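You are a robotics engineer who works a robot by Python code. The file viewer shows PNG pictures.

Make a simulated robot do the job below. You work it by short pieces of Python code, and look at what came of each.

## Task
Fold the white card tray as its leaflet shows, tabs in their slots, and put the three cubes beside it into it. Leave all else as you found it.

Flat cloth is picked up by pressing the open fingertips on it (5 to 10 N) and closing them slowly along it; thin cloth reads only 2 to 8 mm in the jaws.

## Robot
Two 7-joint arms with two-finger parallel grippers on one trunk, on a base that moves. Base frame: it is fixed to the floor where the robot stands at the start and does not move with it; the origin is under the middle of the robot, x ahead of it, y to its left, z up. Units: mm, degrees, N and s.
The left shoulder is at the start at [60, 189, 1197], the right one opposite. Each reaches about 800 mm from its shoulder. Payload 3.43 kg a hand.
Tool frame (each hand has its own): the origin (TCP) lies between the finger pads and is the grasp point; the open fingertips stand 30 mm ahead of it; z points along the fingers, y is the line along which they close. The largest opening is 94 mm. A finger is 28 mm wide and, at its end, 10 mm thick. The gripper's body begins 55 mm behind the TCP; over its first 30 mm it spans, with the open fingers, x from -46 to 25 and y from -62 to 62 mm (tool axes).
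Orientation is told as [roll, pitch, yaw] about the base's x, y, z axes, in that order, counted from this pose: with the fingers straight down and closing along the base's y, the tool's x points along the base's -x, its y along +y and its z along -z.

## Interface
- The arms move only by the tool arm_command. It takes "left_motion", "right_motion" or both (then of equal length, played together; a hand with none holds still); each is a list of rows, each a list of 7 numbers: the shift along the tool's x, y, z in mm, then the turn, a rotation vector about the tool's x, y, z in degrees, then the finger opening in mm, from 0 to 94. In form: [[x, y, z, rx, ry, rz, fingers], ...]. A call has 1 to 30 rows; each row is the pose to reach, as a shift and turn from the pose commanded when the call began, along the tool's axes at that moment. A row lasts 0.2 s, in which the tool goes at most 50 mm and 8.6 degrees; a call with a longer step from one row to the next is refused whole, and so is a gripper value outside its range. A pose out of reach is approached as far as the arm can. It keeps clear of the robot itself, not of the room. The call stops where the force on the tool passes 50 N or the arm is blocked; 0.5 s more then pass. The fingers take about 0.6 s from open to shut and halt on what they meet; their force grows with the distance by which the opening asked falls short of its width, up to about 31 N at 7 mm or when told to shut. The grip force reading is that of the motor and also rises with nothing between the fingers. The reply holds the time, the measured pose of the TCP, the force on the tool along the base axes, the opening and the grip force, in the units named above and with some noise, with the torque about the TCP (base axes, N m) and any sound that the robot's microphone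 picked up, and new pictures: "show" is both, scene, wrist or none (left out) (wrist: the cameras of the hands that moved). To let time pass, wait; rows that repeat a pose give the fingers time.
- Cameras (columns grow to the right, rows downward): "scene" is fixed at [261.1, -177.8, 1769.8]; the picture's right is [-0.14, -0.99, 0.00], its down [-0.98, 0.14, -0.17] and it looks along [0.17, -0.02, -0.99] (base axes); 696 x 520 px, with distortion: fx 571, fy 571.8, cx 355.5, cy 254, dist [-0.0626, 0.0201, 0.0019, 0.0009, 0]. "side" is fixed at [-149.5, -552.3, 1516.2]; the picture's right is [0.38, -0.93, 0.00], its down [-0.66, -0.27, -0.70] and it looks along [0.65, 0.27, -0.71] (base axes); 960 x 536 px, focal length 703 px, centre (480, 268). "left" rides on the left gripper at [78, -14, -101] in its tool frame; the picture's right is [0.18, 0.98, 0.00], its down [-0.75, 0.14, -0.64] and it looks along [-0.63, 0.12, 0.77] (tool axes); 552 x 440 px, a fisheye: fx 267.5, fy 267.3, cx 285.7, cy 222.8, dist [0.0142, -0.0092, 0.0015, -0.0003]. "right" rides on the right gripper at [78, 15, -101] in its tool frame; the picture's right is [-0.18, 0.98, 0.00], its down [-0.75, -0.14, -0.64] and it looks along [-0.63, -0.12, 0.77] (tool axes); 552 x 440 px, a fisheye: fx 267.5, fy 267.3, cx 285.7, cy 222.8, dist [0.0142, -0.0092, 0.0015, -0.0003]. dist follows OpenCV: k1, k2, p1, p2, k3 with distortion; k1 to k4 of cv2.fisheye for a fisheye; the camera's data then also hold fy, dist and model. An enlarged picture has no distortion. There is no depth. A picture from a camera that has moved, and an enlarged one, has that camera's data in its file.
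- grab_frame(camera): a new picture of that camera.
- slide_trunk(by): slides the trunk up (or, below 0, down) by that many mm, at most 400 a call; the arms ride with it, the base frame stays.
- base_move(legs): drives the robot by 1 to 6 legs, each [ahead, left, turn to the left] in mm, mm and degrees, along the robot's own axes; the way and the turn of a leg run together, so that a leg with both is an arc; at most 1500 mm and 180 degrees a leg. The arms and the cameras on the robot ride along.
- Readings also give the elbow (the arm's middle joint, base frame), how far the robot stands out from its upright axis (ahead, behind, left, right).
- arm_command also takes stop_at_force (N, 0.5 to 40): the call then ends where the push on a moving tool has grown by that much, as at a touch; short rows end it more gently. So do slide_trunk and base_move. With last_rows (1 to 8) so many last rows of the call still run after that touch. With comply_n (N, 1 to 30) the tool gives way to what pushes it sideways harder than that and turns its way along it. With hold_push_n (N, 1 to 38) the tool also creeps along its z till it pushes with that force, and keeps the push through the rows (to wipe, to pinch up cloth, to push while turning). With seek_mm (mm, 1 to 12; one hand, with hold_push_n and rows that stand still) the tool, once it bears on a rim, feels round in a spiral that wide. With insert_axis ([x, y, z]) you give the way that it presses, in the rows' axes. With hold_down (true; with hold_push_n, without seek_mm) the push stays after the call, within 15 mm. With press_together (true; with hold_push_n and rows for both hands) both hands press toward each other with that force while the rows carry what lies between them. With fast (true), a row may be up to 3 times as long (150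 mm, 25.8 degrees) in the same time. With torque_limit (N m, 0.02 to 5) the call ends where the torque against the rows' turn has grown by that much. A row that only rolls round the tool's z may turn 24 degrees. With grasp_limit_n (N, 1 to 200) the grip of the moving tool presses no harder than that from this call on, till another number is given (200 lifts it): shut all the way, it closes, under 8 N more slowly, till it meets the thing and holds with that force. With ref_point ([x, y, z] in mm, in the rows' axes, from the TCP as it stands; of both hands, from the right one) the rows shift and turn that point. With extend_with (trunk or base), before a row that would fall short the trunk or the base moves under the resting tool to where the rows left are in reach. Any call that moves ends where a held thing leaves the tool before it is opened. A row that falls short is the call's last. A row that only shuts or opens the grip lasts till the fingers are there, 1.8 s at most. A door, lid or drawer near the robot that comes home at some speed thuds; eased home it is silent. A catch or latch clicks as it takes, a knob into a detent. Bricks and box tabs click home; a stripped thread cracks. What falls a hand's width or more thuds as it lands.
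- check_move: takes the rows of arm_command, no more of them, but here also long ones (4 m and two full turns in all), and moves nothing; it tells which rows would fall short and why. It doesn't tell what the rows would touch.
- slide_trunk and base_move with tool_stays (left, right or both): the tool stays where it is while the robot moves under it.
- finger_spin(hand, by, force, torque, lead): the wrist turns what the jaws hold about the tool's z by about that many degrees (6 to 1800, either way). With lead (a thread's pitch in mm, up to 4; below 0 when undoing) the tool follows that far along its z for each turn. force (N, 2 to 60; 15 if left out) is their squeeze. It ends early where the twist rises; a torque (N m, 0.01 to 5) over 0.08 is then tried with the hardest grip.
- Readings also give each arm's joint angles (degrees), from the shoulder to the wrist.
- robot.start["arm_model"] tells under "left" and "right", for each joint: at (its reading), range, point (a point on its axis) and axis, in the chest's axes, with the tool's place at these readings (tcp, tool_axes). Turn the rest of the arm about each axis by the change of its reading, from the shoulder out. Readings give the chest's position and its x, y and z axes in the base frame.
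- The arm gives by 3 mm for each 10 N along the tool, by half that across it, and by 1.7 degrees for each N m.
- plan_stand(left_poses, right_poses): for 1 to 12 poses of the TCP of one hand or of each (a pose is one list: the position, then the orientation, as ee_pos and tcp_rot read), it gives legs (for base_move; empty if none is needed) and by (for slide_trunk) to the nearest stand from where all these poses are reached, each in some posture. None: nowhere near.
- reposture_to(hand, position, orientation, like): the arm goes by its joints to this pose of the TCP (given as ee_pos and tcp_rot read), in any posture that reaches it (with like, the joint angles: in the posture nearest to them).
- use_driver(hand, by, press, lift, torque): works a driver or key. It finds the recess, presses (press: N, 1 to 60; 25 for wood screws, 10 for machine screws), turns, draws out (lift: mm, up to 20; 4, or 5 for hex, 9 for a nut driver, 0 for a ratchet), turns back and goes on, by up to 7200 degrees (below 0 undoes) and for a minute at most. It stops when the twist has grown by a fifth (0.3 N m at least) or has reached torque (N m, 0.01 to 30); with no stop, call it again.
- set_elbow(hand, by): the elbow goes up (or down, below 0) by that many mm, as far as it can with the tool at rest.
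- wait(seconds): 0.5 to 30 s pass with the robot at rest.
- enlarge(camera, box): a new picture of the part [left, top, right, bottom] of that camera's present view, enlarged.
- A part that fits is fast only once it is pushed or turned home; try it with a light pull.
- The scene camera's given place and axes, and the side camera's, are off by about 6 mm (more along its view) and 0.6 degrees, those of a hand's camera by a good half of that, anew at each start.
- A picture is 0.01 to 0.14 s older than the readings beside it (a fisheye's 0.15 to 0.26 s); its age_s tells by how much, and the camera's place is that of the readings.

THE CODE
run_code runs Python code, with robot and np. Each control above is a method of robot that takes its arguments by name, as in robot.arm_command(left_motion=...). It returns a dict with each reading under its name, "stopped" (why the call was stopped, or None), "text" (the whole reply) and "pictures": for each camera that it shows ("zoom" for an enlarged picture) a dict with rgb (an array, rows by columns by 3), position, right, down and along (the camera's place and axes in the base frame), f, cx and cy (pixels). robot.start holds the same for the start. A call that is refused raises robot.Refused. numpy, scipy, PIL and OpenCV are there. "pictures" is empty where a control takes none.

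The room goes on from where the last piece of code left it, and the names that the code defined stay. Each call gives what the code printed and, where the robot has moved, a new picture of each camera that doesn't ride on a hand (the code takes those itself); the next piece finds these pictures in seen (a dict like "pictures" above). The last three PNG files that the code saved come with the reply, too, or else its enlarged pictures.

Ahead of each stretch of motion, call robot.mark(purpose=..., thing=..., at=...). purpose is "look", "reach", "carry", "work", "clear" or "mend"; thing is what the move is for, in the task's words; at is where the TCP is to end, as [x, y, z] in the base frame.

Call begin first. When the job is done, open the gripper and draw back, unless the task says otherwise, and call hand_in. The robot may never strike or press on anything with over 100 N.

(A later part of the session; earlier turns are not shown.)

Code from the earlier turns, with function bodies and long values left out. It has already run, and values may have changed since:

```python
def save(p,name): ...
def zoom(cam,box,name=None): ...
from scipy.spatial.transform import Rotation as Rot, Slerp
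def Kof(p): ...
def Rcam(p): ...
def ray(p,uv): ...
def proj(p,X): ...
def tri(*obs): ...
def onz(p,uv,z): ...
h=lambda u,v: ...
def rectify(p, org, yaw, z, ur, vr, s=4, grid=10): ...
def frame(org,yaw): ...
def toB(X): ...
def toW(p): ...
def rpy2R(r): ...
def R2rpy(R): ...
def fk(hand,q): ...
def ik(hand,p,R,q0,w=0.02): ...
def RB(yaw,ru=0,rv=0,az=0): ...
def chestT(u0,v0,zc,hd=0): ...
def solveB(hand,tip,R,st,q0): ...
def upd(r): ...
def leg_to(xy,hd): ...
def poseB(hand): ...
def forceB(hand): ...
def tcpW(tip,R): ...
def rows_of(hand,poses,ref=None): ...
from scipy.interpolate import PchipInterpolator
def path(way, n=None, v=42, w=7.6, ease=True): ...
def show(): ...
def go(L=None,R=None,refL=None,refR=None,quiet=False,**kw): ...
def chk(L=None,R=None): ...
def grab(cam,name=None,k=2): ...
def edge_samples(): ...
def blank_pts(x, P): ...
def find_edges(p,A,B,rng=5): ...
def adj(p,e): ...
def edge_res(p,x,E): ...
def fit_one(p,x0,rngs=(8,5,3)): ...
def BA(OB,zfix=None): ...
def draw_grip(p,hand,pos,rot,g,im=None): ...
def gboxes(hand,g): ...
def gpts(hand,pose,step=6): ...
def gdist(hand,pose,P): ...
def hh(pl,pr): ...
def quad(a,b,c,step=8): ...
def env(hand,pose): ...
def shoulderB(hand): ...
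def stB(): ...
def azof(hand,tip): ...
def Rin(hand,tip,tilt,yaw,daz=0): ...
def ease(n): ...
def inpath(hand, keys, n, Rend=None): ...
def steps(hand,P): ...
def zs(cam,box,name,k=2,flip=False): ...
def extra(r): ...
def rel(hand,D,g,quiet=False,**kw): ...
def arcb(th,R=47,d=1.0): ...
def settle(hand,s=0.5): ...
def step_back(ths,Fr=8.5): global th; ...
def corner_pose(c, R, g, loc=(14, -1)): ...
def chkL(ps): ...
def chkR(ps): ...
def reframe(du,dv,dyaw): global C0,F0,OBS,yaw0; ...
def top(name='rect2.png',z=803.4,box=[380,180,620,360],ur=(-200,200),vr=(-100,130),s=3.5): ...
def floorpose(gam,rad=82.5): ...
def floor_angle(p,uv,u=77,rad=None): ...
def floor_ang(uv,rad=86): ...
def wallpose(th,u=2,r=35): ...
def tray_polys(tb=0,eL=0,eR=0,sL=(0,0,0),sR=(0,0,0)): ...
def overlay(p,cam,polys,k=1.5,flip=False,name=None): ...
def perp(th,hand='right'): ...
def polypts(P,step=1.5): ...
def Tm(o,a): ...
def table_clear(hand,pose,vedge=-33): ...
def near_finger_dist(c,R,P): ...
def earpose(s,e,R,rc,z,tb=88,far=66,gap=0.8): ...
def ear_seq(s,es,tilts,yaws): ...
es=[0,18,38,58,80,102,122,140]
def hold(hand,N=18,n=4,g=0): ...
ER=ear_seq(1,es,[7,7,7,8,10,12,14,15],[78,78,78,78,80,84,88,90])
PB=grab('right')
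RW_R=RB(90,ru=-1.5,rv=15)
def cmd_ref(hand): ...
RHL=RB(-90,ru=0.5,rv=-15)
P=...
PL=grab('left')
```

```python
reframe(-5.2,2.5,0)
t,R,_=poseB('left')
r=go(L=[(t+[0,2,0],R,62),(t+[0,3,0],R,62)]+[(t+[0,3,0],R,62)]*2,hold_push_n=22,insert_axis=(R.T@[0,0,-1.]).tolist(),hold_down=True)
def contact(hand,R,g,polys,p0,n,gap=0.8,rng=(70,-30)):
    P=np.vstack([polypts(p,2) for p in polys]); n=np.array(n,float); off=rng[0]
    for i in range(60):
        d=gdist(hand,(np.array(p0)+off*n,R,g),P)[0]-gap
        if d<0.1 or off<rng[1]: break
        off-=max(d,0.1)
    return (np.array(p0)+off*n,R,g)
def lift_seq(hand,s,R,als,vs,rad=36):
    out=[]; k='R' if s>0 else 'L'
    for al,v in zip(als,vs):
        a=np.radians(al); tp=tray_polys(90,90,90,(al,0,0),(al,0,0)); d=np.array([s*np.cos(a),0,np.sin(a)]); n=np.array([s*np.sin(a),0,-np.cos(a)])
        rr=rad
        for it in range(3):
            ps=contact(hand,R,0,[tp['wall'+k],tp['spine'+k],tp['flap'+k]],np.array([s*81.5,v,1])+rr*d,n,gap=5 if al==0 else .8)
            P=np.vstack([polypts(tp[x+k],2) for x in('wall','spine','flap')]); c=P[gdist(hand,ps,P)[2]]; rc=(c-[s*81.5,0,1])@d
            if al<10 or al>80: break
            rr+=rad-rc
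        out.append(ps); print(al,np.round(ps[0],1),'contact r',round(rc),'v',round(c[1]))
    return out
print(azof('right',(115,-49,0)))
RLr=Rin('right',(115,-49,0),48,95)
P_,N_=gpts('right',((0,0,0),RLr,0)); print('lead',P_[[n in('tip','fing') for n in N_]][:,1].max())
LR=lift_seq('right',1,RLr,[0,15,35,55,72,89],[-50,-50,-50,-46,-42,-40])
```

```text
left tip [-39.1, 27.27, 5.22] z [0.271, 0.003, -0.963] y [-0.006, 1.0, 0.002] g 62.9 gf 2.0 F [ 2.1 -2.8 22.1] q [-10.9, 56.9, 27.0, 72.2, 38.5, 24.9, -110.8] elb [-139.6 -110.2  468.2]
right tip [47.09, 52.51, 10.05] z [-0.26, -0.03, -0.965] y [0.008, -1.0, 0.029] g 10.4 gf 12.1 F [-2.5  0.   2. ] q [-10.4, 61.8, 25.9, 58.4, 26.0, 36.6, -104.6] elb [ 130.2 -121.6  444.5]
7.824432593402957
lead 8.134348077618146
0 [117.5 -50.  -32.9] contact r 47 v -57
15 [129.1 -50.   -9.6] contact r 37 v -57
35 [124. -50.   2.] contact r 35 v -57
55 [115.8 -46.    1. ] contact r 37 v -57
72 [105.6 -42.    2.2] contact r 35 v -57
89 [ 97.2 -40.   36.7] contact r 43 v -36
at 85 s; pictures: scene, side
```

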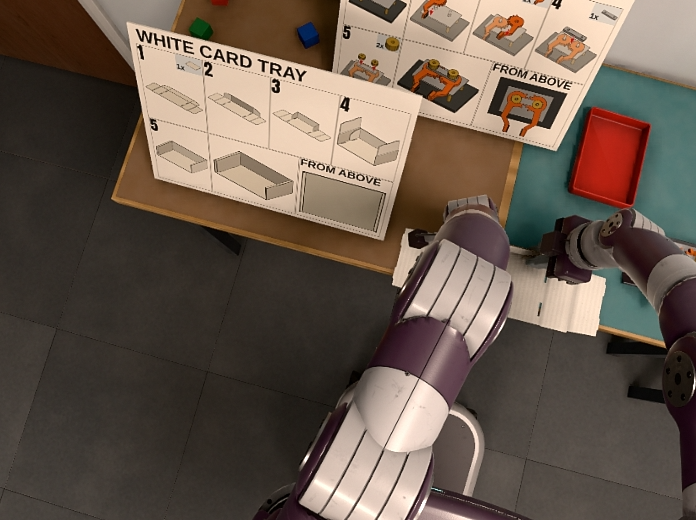

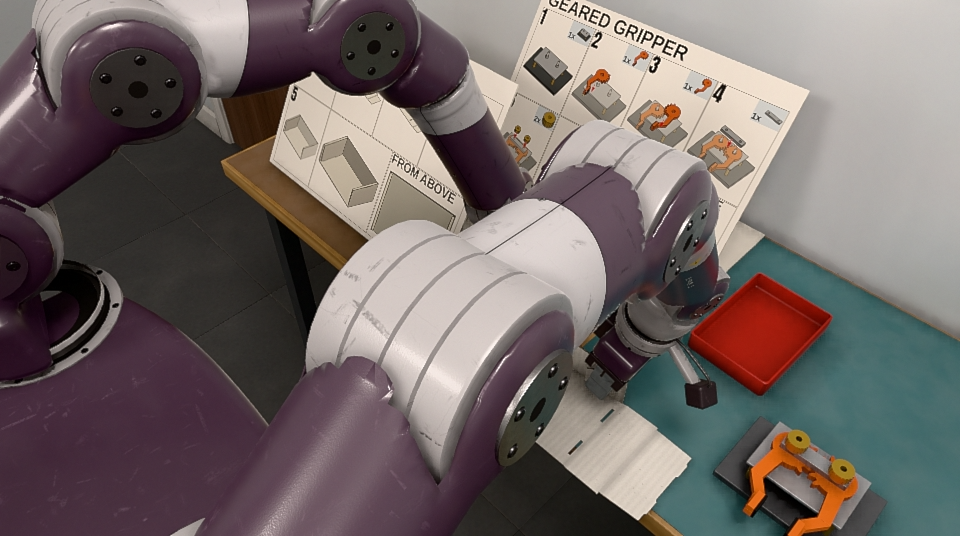

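```python
robot.mark(purpose='clear',thing='right ear of the back wall',at=tcpW((50,31,58),RB(90,rv=8)))
P=[((47.5,52.5,10),RW_R,28),((47.5,49,11),RW_R,52),((47.5,40,16),RB(90,rv=14),64),((48,33,34),RB(90,rv=11),64),((52,32,58),RB(90,ru=2,rv=6),64)]
r=go(R=P)
PB=grab('right'); _=overlay(PB,'right',tray_polys(90,100,95),name='r.png'); _=zs('left',[190,60,410,300],'a.png',k=1.5); Sc=zoom('scene',[490,220,620,340]); _=overlay(Sc,'scene',tray_polys(90,100,95),name='c.png')
```

```text
left tip [-39.13, 27.33, 5.12] z [0.271, 0.002, -0.963] y [-0.007, 1.0, 0.0] g 62.9 gf 1.6 F [ 0.4 -4.2 22.1] q [-10.9, 57.0, 26.8, 72.1, 38.3, 25.1, -110.6] elb [-139.4 -109.5  464.2]
right tip [52.94, 32.12, 56.39] z [-0.103, 0.042, -0.994] y [-0.003, -0.999, -0.042] g 64.3 gf 0.0 F [0.3 0.2 0.4] q [-14.9, 47.6, 28.8, 72.5, 11.3, 28.0, -88.1] elb [ 111.5 -142.5  506. ]
at 87 s; pictures: scene, side, r.png, a.png, c.png
```

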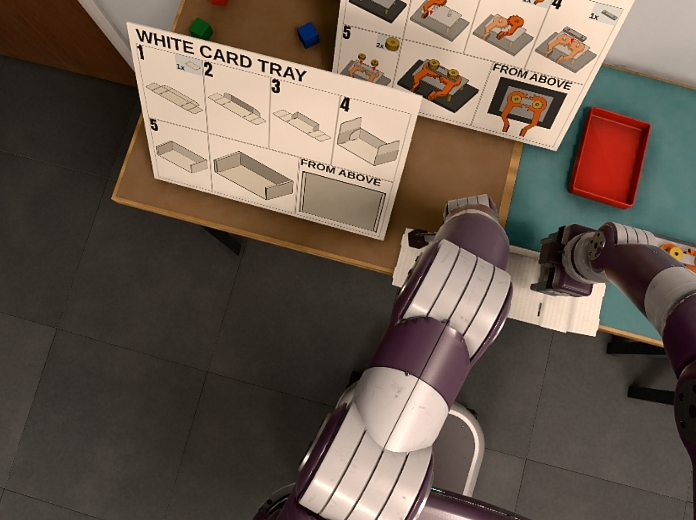

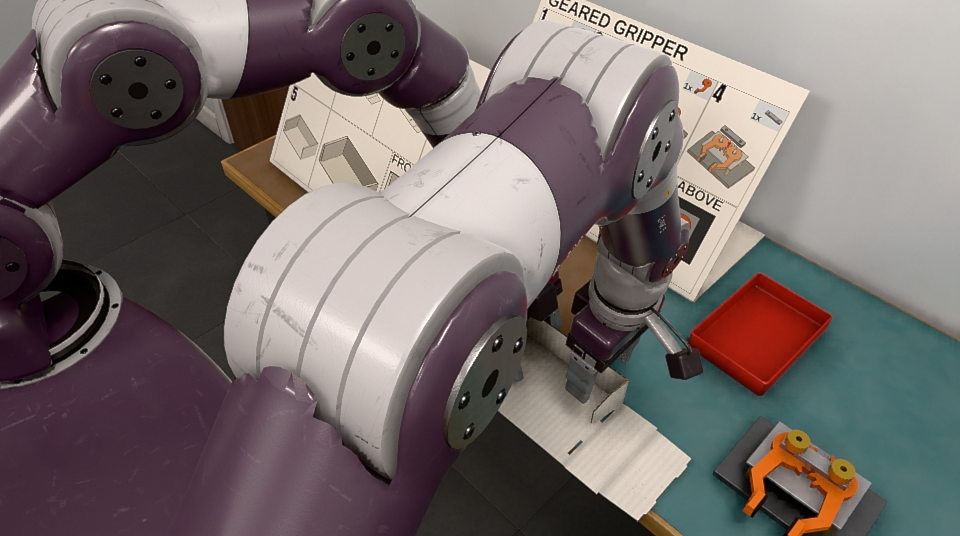

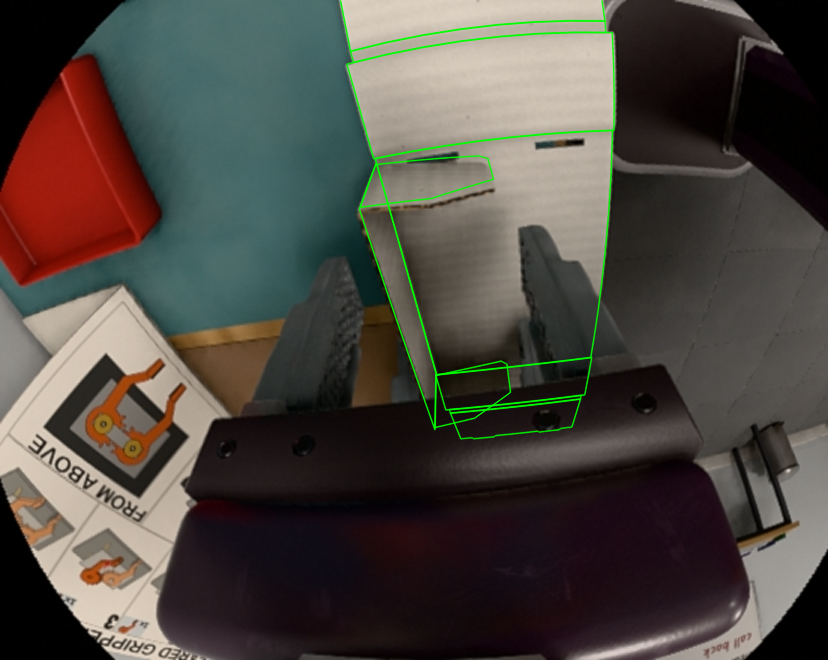

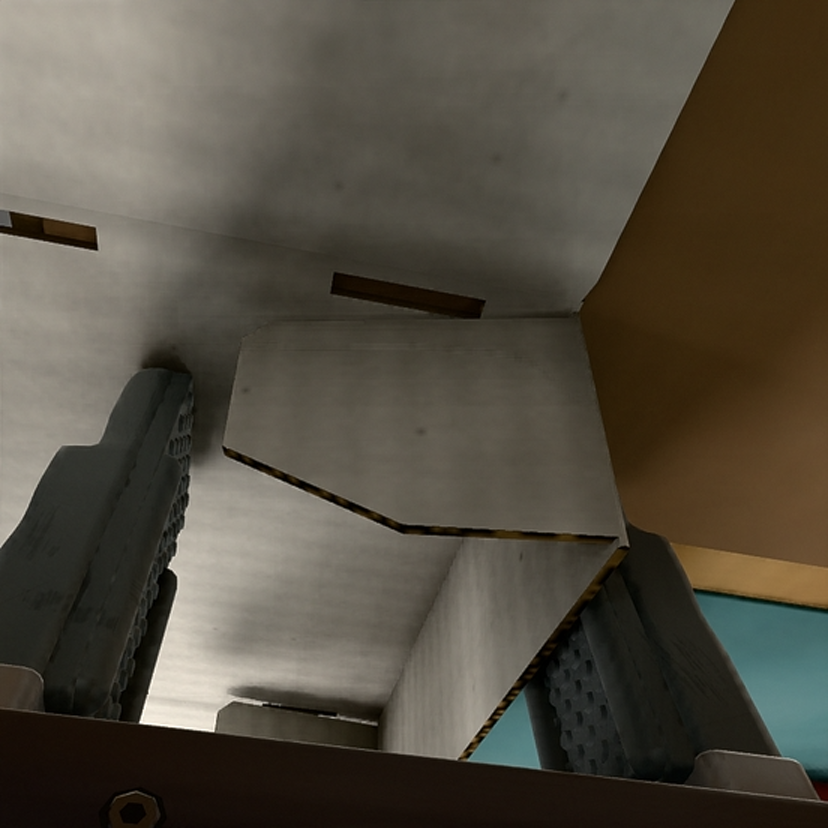

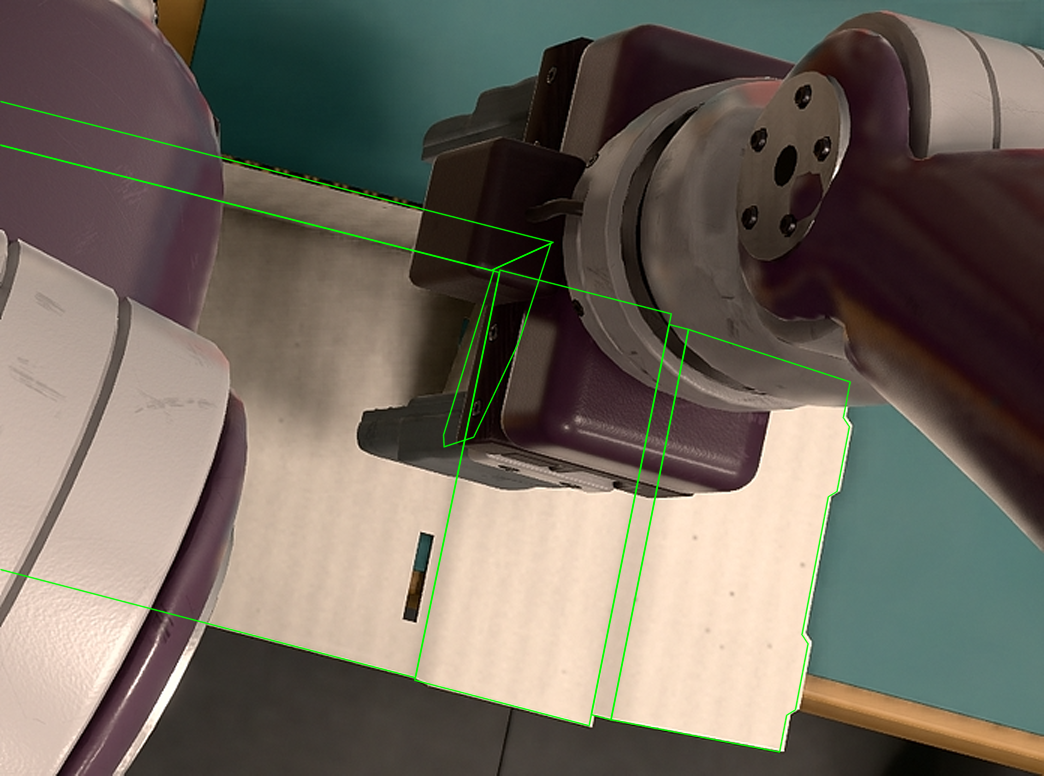

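```python
def tray_clear(hand,pose,polys,keys=None):
    best=(999,'')
    for k,P in polys.items():
        if keys and k not in keys: continue
        d,n,_=gdist(hand,pose,polypts(P,4))
        if d<best[0]: best=(round(d),k,n)
    return best
t0=poseB('right')[0]
Pr=inpath('right',[(0,*t0,3,90,0,64),(.25,80,-5,60,20,91,0,30),(.55,108,-62,36,42,93,0,0),(.75,118,-78,2,53,95,0,0),(.9,121,-68,-24,56,95,0,0),(1,122,-51,-28,56,95,0,0)],11)
RLr=Pr[-1][1]
LR=[(np.array(p,float),RLr,0) for p in[(125,-50,-16),(127,-50,-3),(123,-50,8),(116,-49,15),(107,-47,20),(101,-46,22),(98,-45,23)]]
tp=tray_polys(90,100,100)
print(steps('right',Pr+LR)); print([tray_clear('right',p,tp)[0] for p in Pr],[table_clear('right',p,-38) for p in Pr+LR],[hh(poseB('left'),p)[0] for p in Pr+LR])
for p in LR:
    for al in range(0,100,2):
        tq=tray_polys(90,100,100,sR=(al,0,0))
        if tray_clear('right',p,tq,['wallR','spineR','flapR'])[0]>=1 and np.degrees(np.arctan2(p[0][2],p[0][0]-81.5))<al: print(p[0],al); break
chkR(Pr+LR)
```

```text
(np.float64(29.0), np.float64(7.7))
[12, 19, 26, 38, 38, 30, 23, 16, 14, 15, 6] [53, 52, 51, 51, 53, 99, 99, 99, 99, 99, 99, 99, 99, 99, 99, 99, 99, 31] [51, 59, 76, 100, 121, 131, 137, 142, 143, 142, 140, 141, 142, 138, 132, 123, 118, 115]
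[125. -50. -16.] 2
[127. -50.  -3.] 22
[123. -50.   8.] 38
[116. -49.  15.] 54
[107. -47.  20.] 72
[101. -46.  22.] 82
[ 98. -45.  23.] 88
every row is in reach
at 87 s; pictures: scene, side
```

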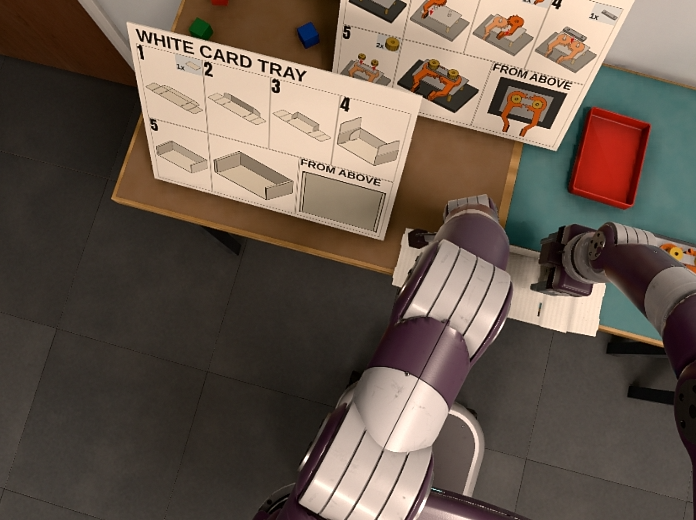

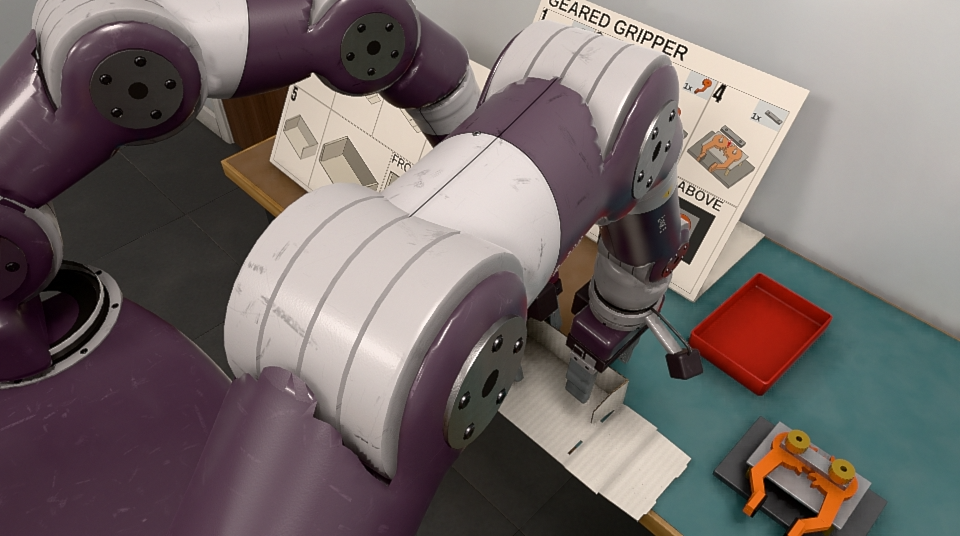

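```python
robot.mark(purpose='reach',thing='right side wall of the tray',at=tcpW(*Pr[-1][:2]))
r=go(R=Pr); _=grab('right','r.png',k=1.3)
if np.linalg.norm(poseB('right')[0]-Pr[-1][0])<4 and np.linalg.norm(forceB('right'))<3:
    robot.mark(purpose='work',thing='right side wall of the tray (fold up)',at=tcpW(*LR[-1][:2]))
    r=go(R=LR)
    PB=grab('right'); _=overlay(PB,'right',tray_polys(90,100,100,sR=(88,0,0)),name='r2.png'); _=zs('left',[190,130,410,300],'a.png',k=1.5)
```

```text
left tip [-39.28, 27.29, 5.21] z [0.269, 0.002, -0.963] y [-0.007, 1.0, 0.0] g 62.8 gf 1.4 F [ 2.  -2.3 21.6] q [-10.9, 58.0, 23.8, 74.6, 39.0, 24.6, -111.3] elb [-135.6 -109.   467.3]
right tip [121.63, -52.41, -25.54] z [-0.098, 0.819, -0.565] y [0.029, -0.565, -0.825] g 0.0 gf 23.9 F [ 0.1  0.5 -0.9] q [-11.0, 44.9, 85.2, 65.0, 0.9, -70.6, -87.7] elb [ 141.  -209.6  377.9]
left tip [-39.35, 27.52, 5.21] z [0.269, 0.004, -0.963] y [-0.007, 1.0, 0.002] g 62.7 gf 0.9 F [ 0.7 -2.5 21.7] q [-10.9, 58.3, 25.0, 73.1, 39.1, 24.5, -111.4] elb [-135.6 -109.   467.3]
right tip [97.67, -44.95, 22.47] z [-0.09, 0.825, -0.558] y [0.035, -0.557, -0.83] g 0.0 gf 24.1 F [ 1.2 -0.5  0.7] q [-18.5, 35.6, 81.6, 77.0, 7.9, -70.1, -86.2] elb [ 108.6 -206.3  422.5]
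at 91 s; pictures: scene, side, r.png, r2.png, a.png
```

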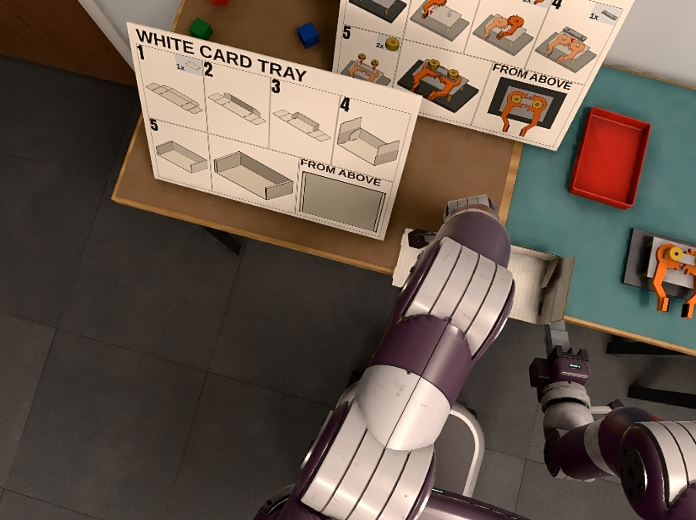

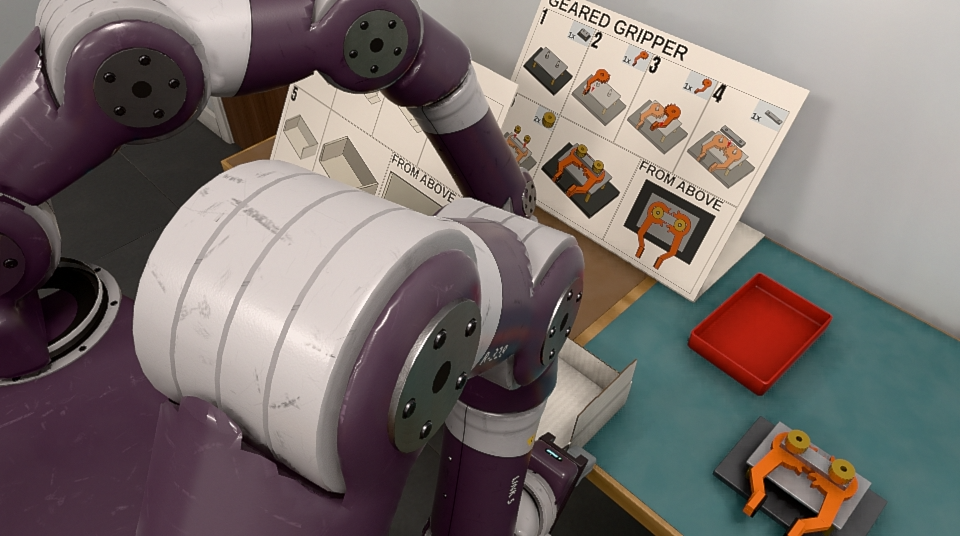

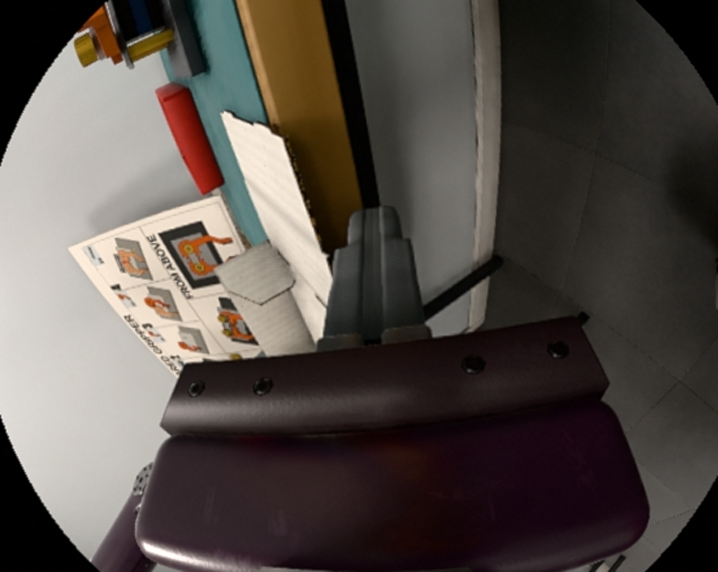

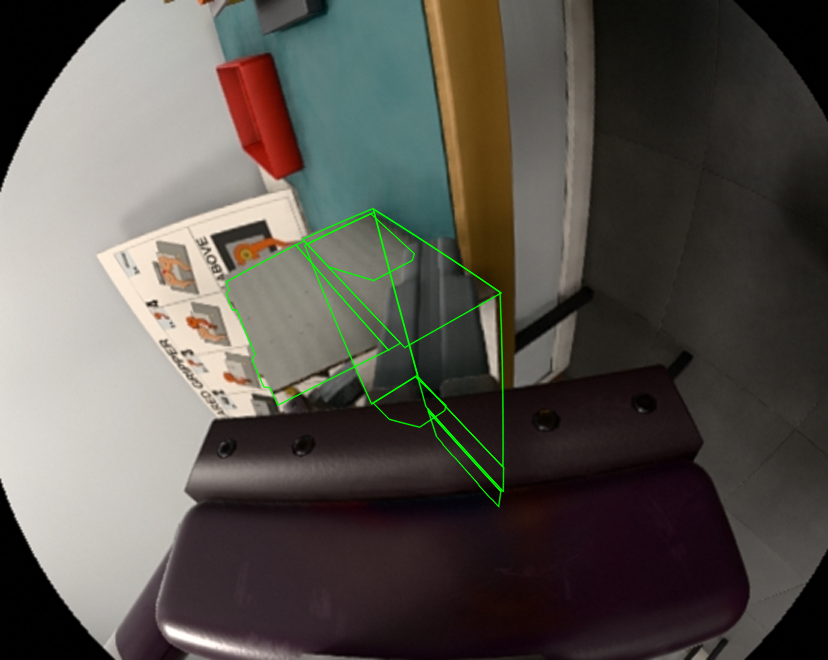

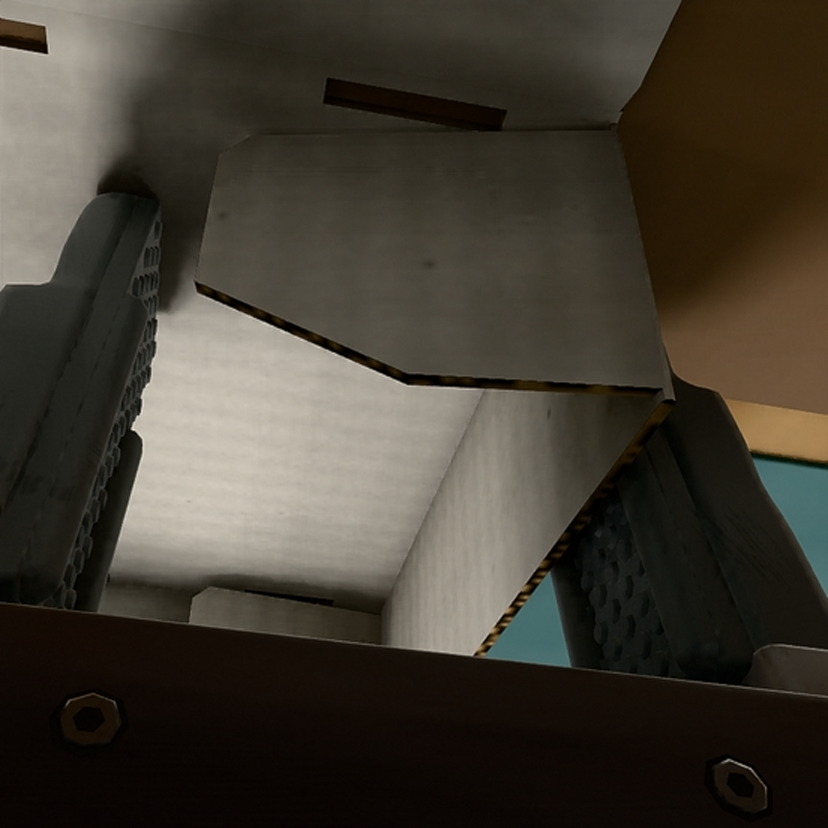

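```python
RHR=RB(90,ru=0.5,rv=15)
t0=poseB('right')[0]
Pr=inpath('right',[(0,*t0,56,95,0,0),(.12,113,-56,24,55,95,0,0),(.24,108,-76,44,50,94,0,5),(.5,62,-35,78,27,92,0,45),(.78,44,31,66,3,90,0,63),(1,40,34,12,0,90,0,63)],13,Rend=RB(90,ru=.5,rv=10))
Pr+=[((40,32,8),RB(90,ru=.5,rv=14),63),((40,29.5,7),RHR,63)]
print(steps('right',Pr),[hh(poseB('left'),p)[0] for p in Pr])
for al in(40,55): print([tray_clear('right',p,tray_polys(90,100,100,sR=(al,0,0)),['wallR','flapR','earR','back']) for p in Pr[3:]])
chkR(Pr)
```

```text
(np.float64(30.0), np.float64(8.8)) [123, 132, 137, 131, 107, 79, 65, 49, 38, 31, 31, 31, 31, 37, 39]
[(24, 'flapR', 'tip'), (34, 'wallR', 'tip'), (46, 'wallR', 'tip'), (50, 'earR', 'tip'), (37, 'earR', 'tip'), (26, 'back', 'tip'), (19, 'back', 'tip'), (8, 'back', 'tip'), (9, 'back', 'tip'), (9, 'back', 'fing'), (7, 'back', 'fing'), (4, 'back', 'fing')]
[(11, 'flapR', 'tip'), (24, 'flapR', 'tip'), (36, 'wallR', 'tip'), (43, 'wallR', 'tip'), (37, 'earR', 'tip'), (26, 'back', 'tip'), (19, 'back', 'tip'), (8, 'back', 'tip'), (9, 'back', 'tip'), (9, 'back', 'fing'), (7, 'back', 'fing'), (4, 'back', 'fing')]
every row is in reach
at 91 s; pictures: scene, side
```

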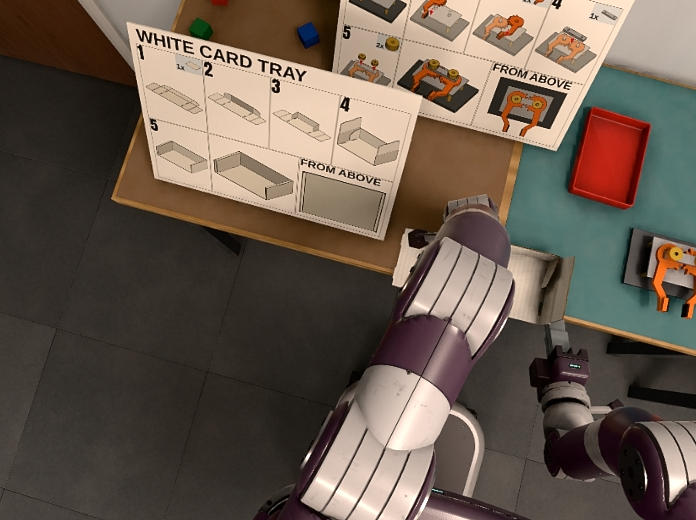

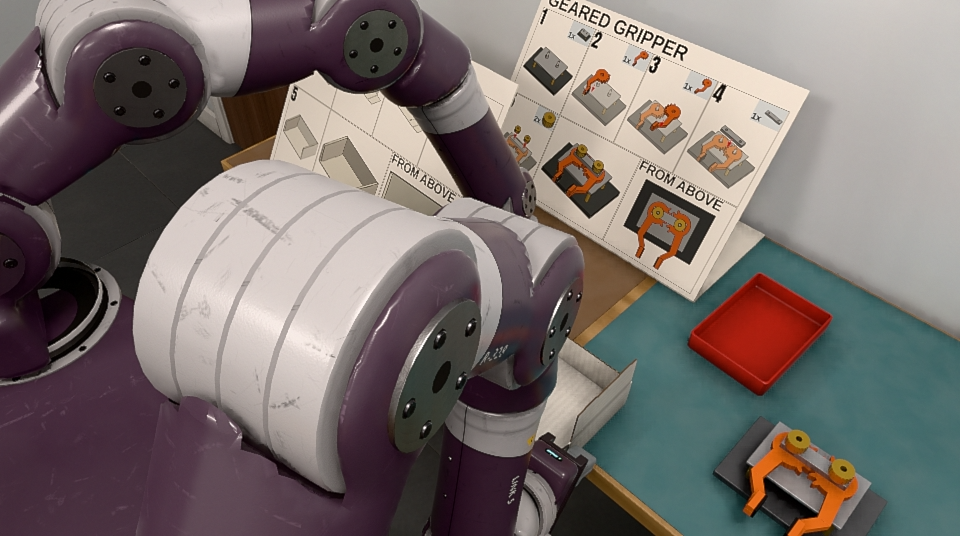

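```python
Pr=inpath('right',[(0,*t0,56,95,0,0),(.12,113,-56,24,54,95,0,0),(.24,108,-76,44,47,94,0,5),(.5,62,-35,80,25,92,0,45),(.78,44,32,68,3,90,0,63),(1,40,34,14,0,90,0,63)],13,Rend=RB(90,ru=.5,rv=10))
Pr+=[((40,31.5,8.5),RB(90,ru=.5,rv=14),63),((40,28.5,7),RHR,63)]
print(steps('right',Pr))
robot.mark(purpose='reach',thing='white card tray floor (hold down)',at=tcpW(*Pr[-1][:2]))
r=go(R=Pr); PB=grab('right'); _=overlay(PB,'right',tray_polys(90,100,100,sR=(40,0,0)),name='r2.png'); _=zs('right',[170,90,390,270],'a.png',k=1.5)
```

```text
(np.float64(30.1), np.float64(8.0))
left tip [-39.3, 27.52, 5.22] z [0.271, 0.004, -0.963] y [-0.007, 1.0, 0.002] g 62.6 gf 0.7 F [ 2.3 -1.  22.1] q [-10.9, 58.2, 25.1, 73.2, 39.2, 24.4, -111.6] elb [-135.6 -109.   467.3]
right tip [41.04, 28.23, 7.21] z [-0.257, 0.006, -0.966] y [0.006, -1.0, -0.008] g 63.9 gf 0.2 F [-0.7 -0.6 -0.3] q [-11.9, 53.4, 39.1, 58.0, 30.3, 30.4, -108.3] elb [ 125.2 -136.5  451.4]
at 95 s; pictures: scene, side, r2.png, a.png
```

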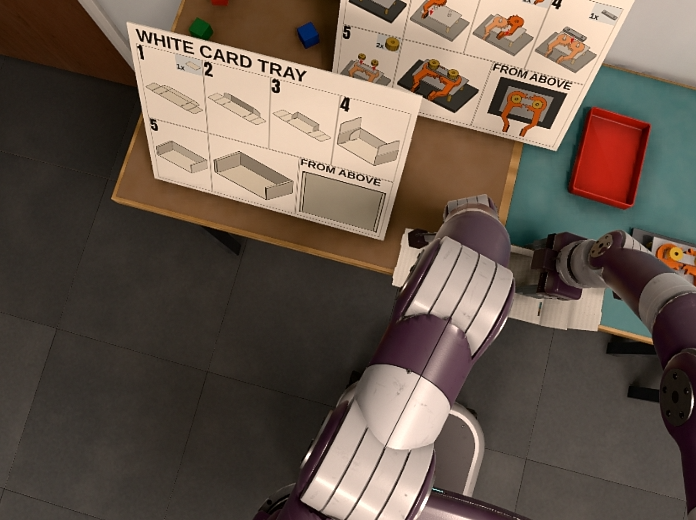

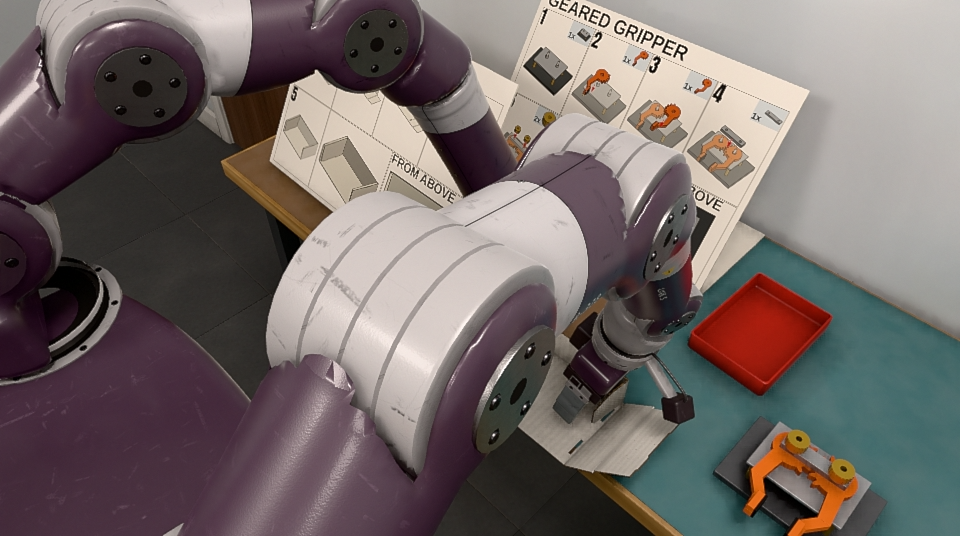

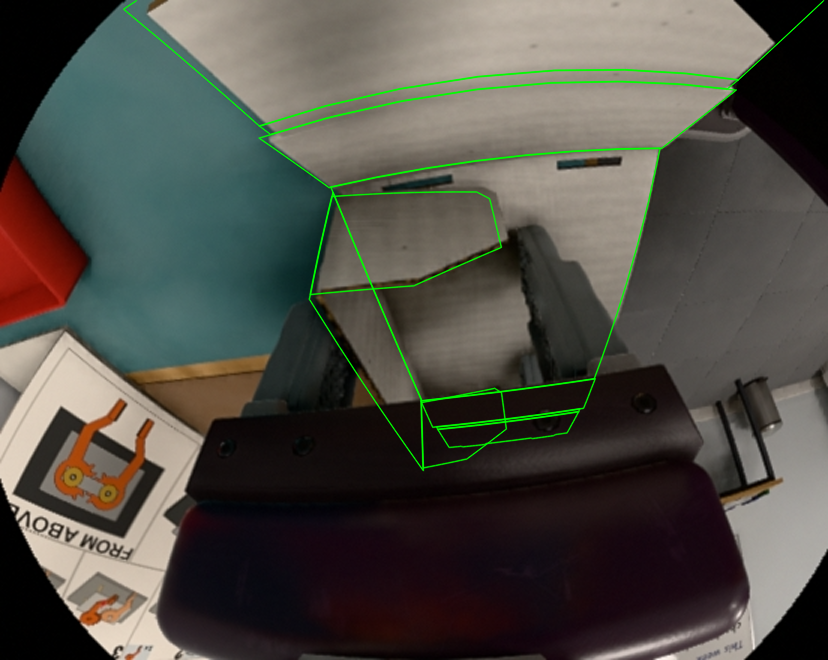

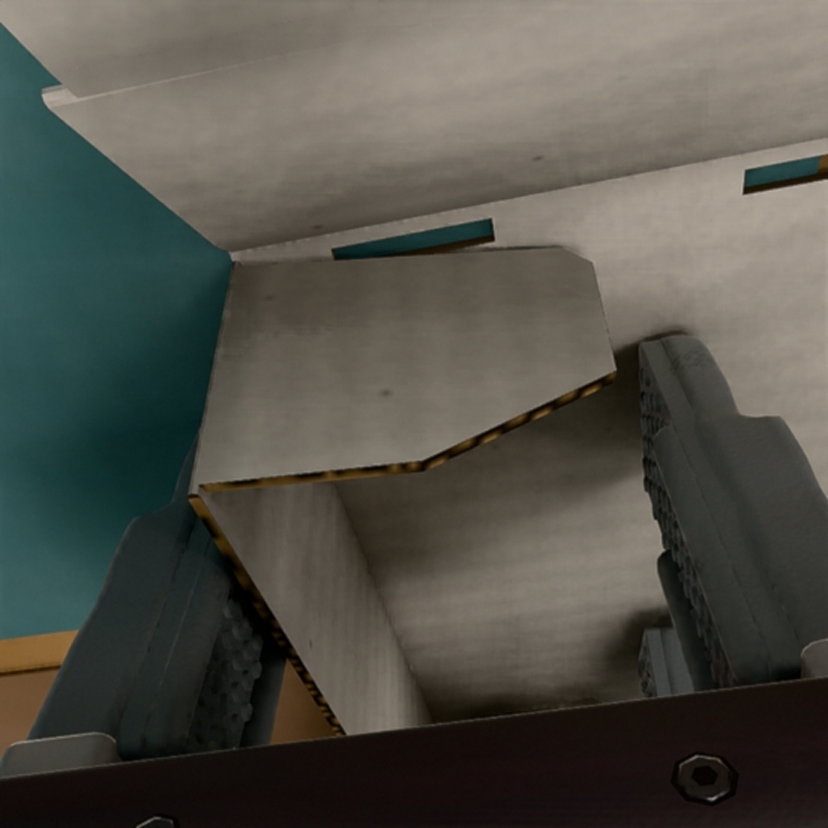

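```python
robot.mark(purpose='work',thing='white card tray floor (hold down)',at=tcpW((41,28,5),RHR))
r=hold('right',22,n=4,g=63)
t0=poseB('left')[0]
RF=RB(0,ru=50)
Pl0=[((-39,29,12),RB(-90,rv=-14),66),((-40,30,36),RB(-90,rv=-8),66),((-44,28,60),RB(-88,ru=2,rv=-2),66)]
def inpath2(hand,start,keys,n,Rend=None):
    K=np.array(keys,float); f=PchipInterpolator(K[:,0],K[:,1:]); out=[]
    k=K[0,1:]; d0=Rot.from_matrix(start[1]@Rin(hand,k[:3],k[3],k[4],k[5]).T).as_rotvec()
    k=K[-1,1:]; d1=np.zeros(3) if Rend is None else Rot.from_matrix(Rend@Rin(hand,k[:3],k[3],k[4],k[5]).T).as_rotvec()
    for s in np.linspace(0,1,n+1)[1:]:
        k=f(s); R=Rot.from_rotvec(d0*max(0,1-s/.2)+d1*max(0,(s-.75)/.25)).as_matrix()@Rin(hand,k[:3],k[3],k[4],k[5])
        out.append((k[:3],R,float(k[6])))
    return out
Pl=Pl0+inpath2('left',Pl0[-1],[(0,-44,28,60,2,-88,0,66),(.3,-75,-15,66,20,-58,0,25),(.6,-104,-66,38,37,-27,0,0),(.8,-114,-82,-8,46,-8,4,0),(.92,-117,-70,-31,49,-1,8,0),(1,-118,-52,-37,50,0,11,0)],13,Rend=RF)
LL=[(np.array(p,float),RF,0) for p in[(-121,-51,-27),(-124,-51,-13),(-122,-51,-1),(-116,-51,8),(-108,-50,14),(-101,-48,18),(-97.5,-46,20)]]
tp=tray_polys(90,100,100)
print(steps('left',Pl+LL)); print([tray_clear('left',p,tp)[0] for p in Pl],[table_clear('left',p,-38) for p in Pl+LL],[hh(p,poseB('right'))[0] for p in Pl+LL],[env('left',p)['L1'][0] for p in Pl])
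for p in LL:
    for al in range(0,100,2):
        tq=tray_polys(90,100,100,sL=(al,0,0))
        if tray_clear('left',p,tq,['wallL','spineL','flapL'])[0]>=1 and np.degrees(np.arctan2(p[0][2],-p[0][0]-81.5))<al: print(p[0],al); break
chkL(Pl+LL)
```

```text
95.7 None []
left tip [-39.36, 27.32, 5.33] z [0.272, 0.005, -0.962] y [-0.008, 1.0, 0.003] g 62.3 gf 0.3 F [ 3.4  0.4 22.2] q [-10.9, 58.4, 25.2, 72.9, 39.5, 24.4, -111.8] elb [-136.9 -105.9  464. ]
right tip [40.0, 28.42, 5.22] z [-0.259, -0.006, -0.966] y [0.003, -1.0, 0.005] g 63.9 gf 0.2 F [-2.1 -0.1 21.8] q [-11.7, 55.0, 37.9, 57.0, 29.3, 31.7, -107.1] elb [ 126.3 -132.7  448. ]
(np.float64(24.7), np.float64(9.2))
[6, 7, 13, 18, 23, 28, 36, 45, 46, 39, 32, 24, 15, 15, 18, 11] [9, 34, 58, 59, 59, 58, 59, 59, 58, 99, 99, 99, 99, 99, 99, 99, 99, 99, 99, 99, 99, 99, 31] [37, 33, 32, 42, 54, 69, 85, 100, 111, 122, 131, 136, 142, 145, 145, 130, 132, 137, 137, 131, 124, 117, 113] [56, 73, 97, 117, 121, 120, 123, 125, 128, 131, 132, 128, 127, 124, 118, 107]
[-121.  -51.  -27.] 0
[-124.  -51.  -13.] 18
[-122.  -51.   -1.] 36
[-116.  -51.    8.] 52
[-108.  -50.   14.] 66
[-101.  -48.   18.] 78
[-97.5 -46.   20. ] 90
every row is in reach
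at 96 s; pictures: scene, side
```

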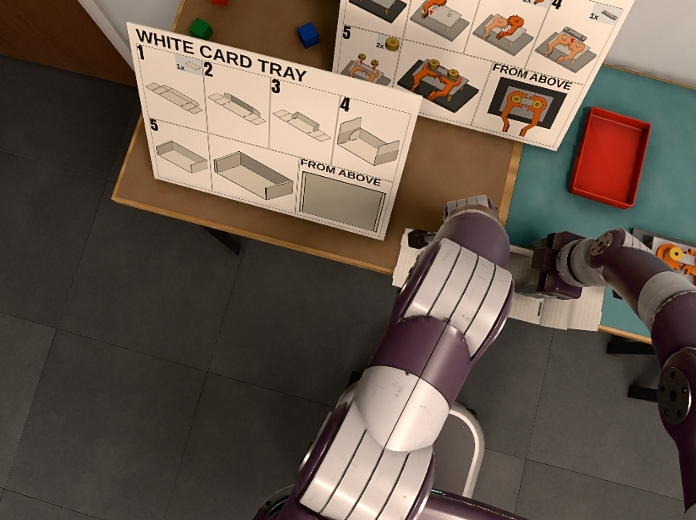

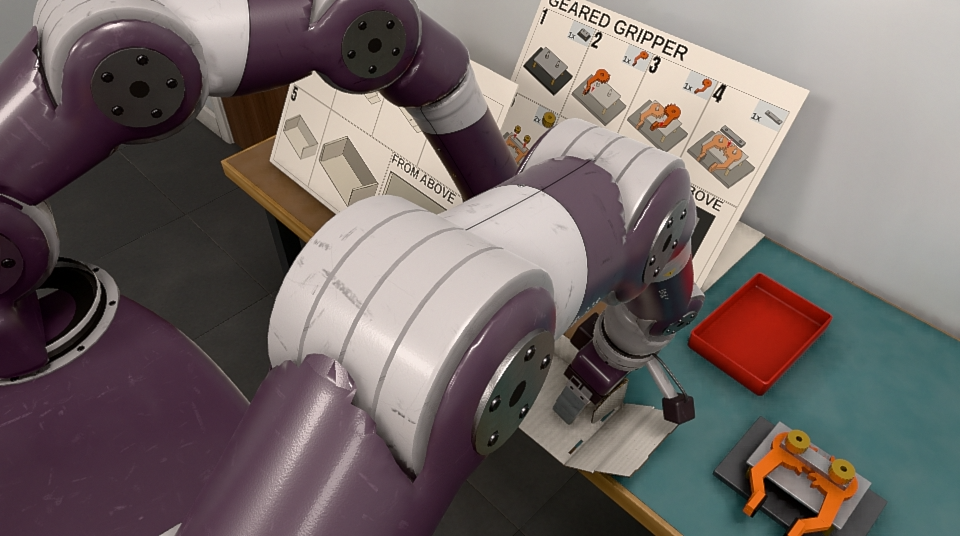

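```python
def cmd_ref(hand):
    t,R,g=poseB(hand); f=R.T@forceB(hand); return (t-R@(f*[.28,.28,.38]),R,g)
Pl=Pl0+inpath2('left',Pl0[-1],[(0,-44,28,60,2,-88,0,66),(.3,-75,-15,66,20,-58,0,25),(.6,-104,-66,38,37,-27,0,0),(.8,-114,-82,-8,46,-8,4,0),(.92,-117,-70,-31,49,-1,8,0),(1,-118,-53,-34,50,0,11,0)],15,Rend=RF)
print(steps('left',Pl))
robot.mark(purpose='reach',thing='left side wall of the tray',at=tcpW(*Pl[-1][:2]))
r=go(L=Pl[:-1],refL=cmd_ref('left'))
if np.linalg.norm(poseB('left')[0]-Pl[-2][0])<8 and np.linalg.norm(forceB('left'))<3:
    robot.mark(purpose='work',thing='left side wall of the tray (fold up)',at=tcpW(*LL[-1][:2]))
    r=go(L=Pl[-1:]+LL)
PL=grab('left'); _=overlay(PL,'left',tray_polys(90,100,100,sL=(88,0,0),sR=(40,0,0)),name='lf.png',flip=True); _=zs('right',[170,90,390,300],'a.png',k=1.5)
```

```text
(np.float64(24.7), np.float64(8.0))
left tip [-119.41, -66.32, -33.39] z [0.064, 0.76, -0.646] y [-0.998, 0.044, -0.047] g 0.0 gf 23.9 F [-0.6 -0.3  0.4] q [-23.7, 42.0, 84.7, 69.7, 18.6, -65.1, 10.3] elb [-114.8 -206.8  386.6]
right tip [40.02, 28.62, 5.01] z [-0.257, -0.01, -0.966] y [0.006, -1.0, 0.008] g 64.2 gf 0.9 F [ 0.2 -0.9 22.8] q [-11.8, 53.9, 37.7, 57.8, 28.6, 32.2, -106.3] elb [ 125.4 -135.4  443.6]
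left tip [-95.92, -46.58, 20.42] z [0.0, 0.766, -0.643] y [-1.0, -0.0, -0.001] g 0.0 gf 24.2 F [-0.3 -0.9  0.1] q [-30.6, 29.8, 80.1, 79.7, 30.2, -58.1, 6.3] elb [ -93.1 -216.7  443.9]
right tip [40.09, 28.87, 5.0] z [-0.255, -0.009, -0.967] y [0.002, -1.0, 0.008] g 64.1 gf 0.4 F [ 1.1 -0.2 24.3] q [-11.8, 54.0, 37.7, 57.7, 28.5, 32.3, -106.1] elb [ 125.4 -135.4  443.6]
at 102 s; pictures: scene, side, lf.png, a.png
```

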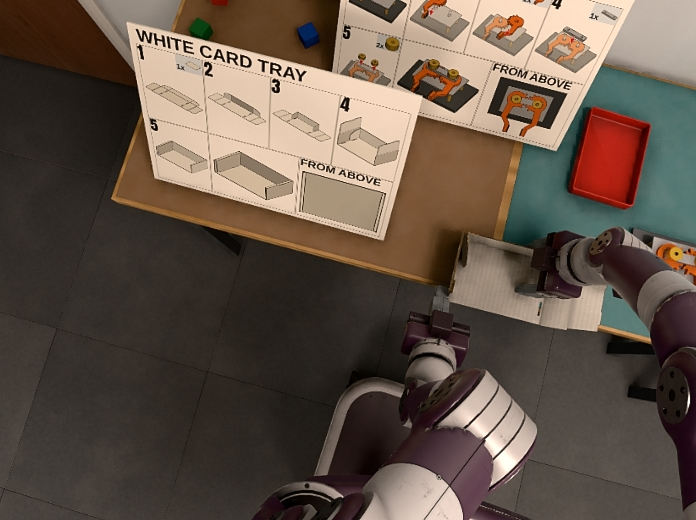

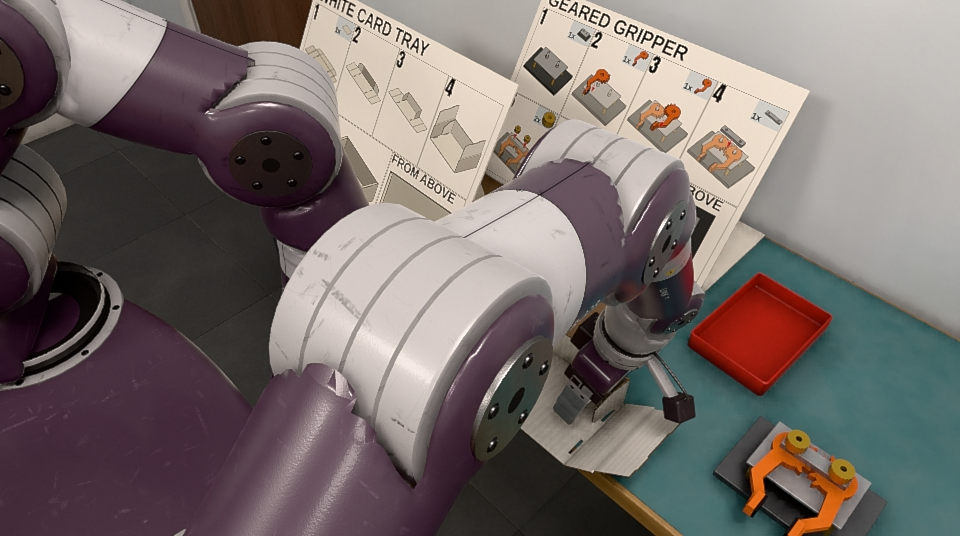

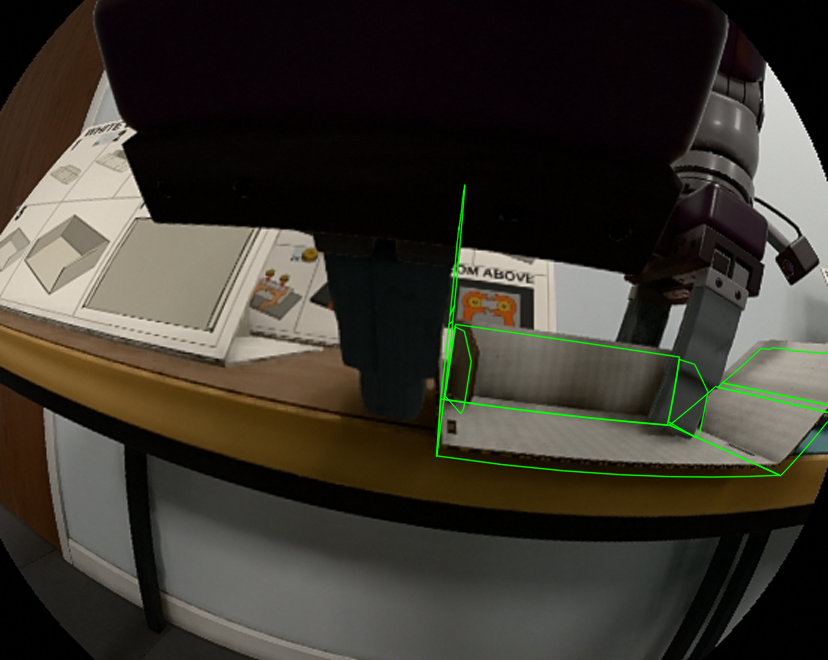

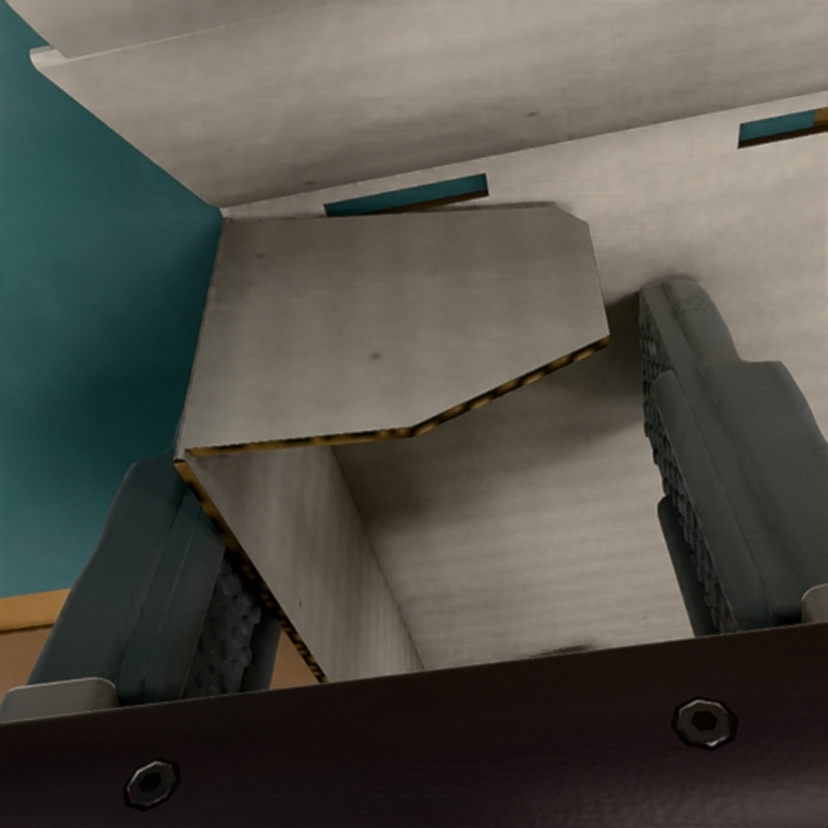

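```python
Sc=zoom('scene',[420,215,536,315]); _=overlay(Sc,'scene',{k:v for k,v in tray_polys(90,100,100).items() if k in('floor',)},k=2,name='c.png')
def rollpose(s,xp,zc,g,v,R):
    dz=14*abs(R[2,0]); return (np.array([s*(81.5-xp+g/2),v,zc+dz]),R,g)
RF2=RB(0,ru=46)
def roll1(s,R0_,R1_):
    return [rollpose(s,-16,30,0,-42,R0_),rollpose(s,-16,55,6,-34,RB(0,ru=48)),rollpose(s,-11,76,18,-22,R1_),rollpose(s,-1,80,30,-10,R1_),rollpose(s,10,77,40,-2,R1_),rollpose(s,20.5,67.5,40,4,R1_)]
def roll2(s,R1_):
    return [rollpose(s,27.5,58,40,8,R1_),rollpose(s,32,50,40,10,R1_),rollpose(s,33,39,40,10,R1_)]
A1=roll1(-1,RF,RF2); A2=roll2(-1,RF2); A3=[rollpose(-1,21,11,25,10,RF2),rollpose(-1,8.2,8,11,10,RF2)]
print([hh(p,poseB('right'))[0] for p in A1+A2+A3],steps('left',A1+A2)); chkL(A1+A2+A3)
```

```text
[113, 114, 104, 92, 79, 66, 60, 57, 59, 61, 66] (np.float64(27.1), np.float64(2.0))
every row is in reach
at 102 s; pictures: scene, side, c.png
```

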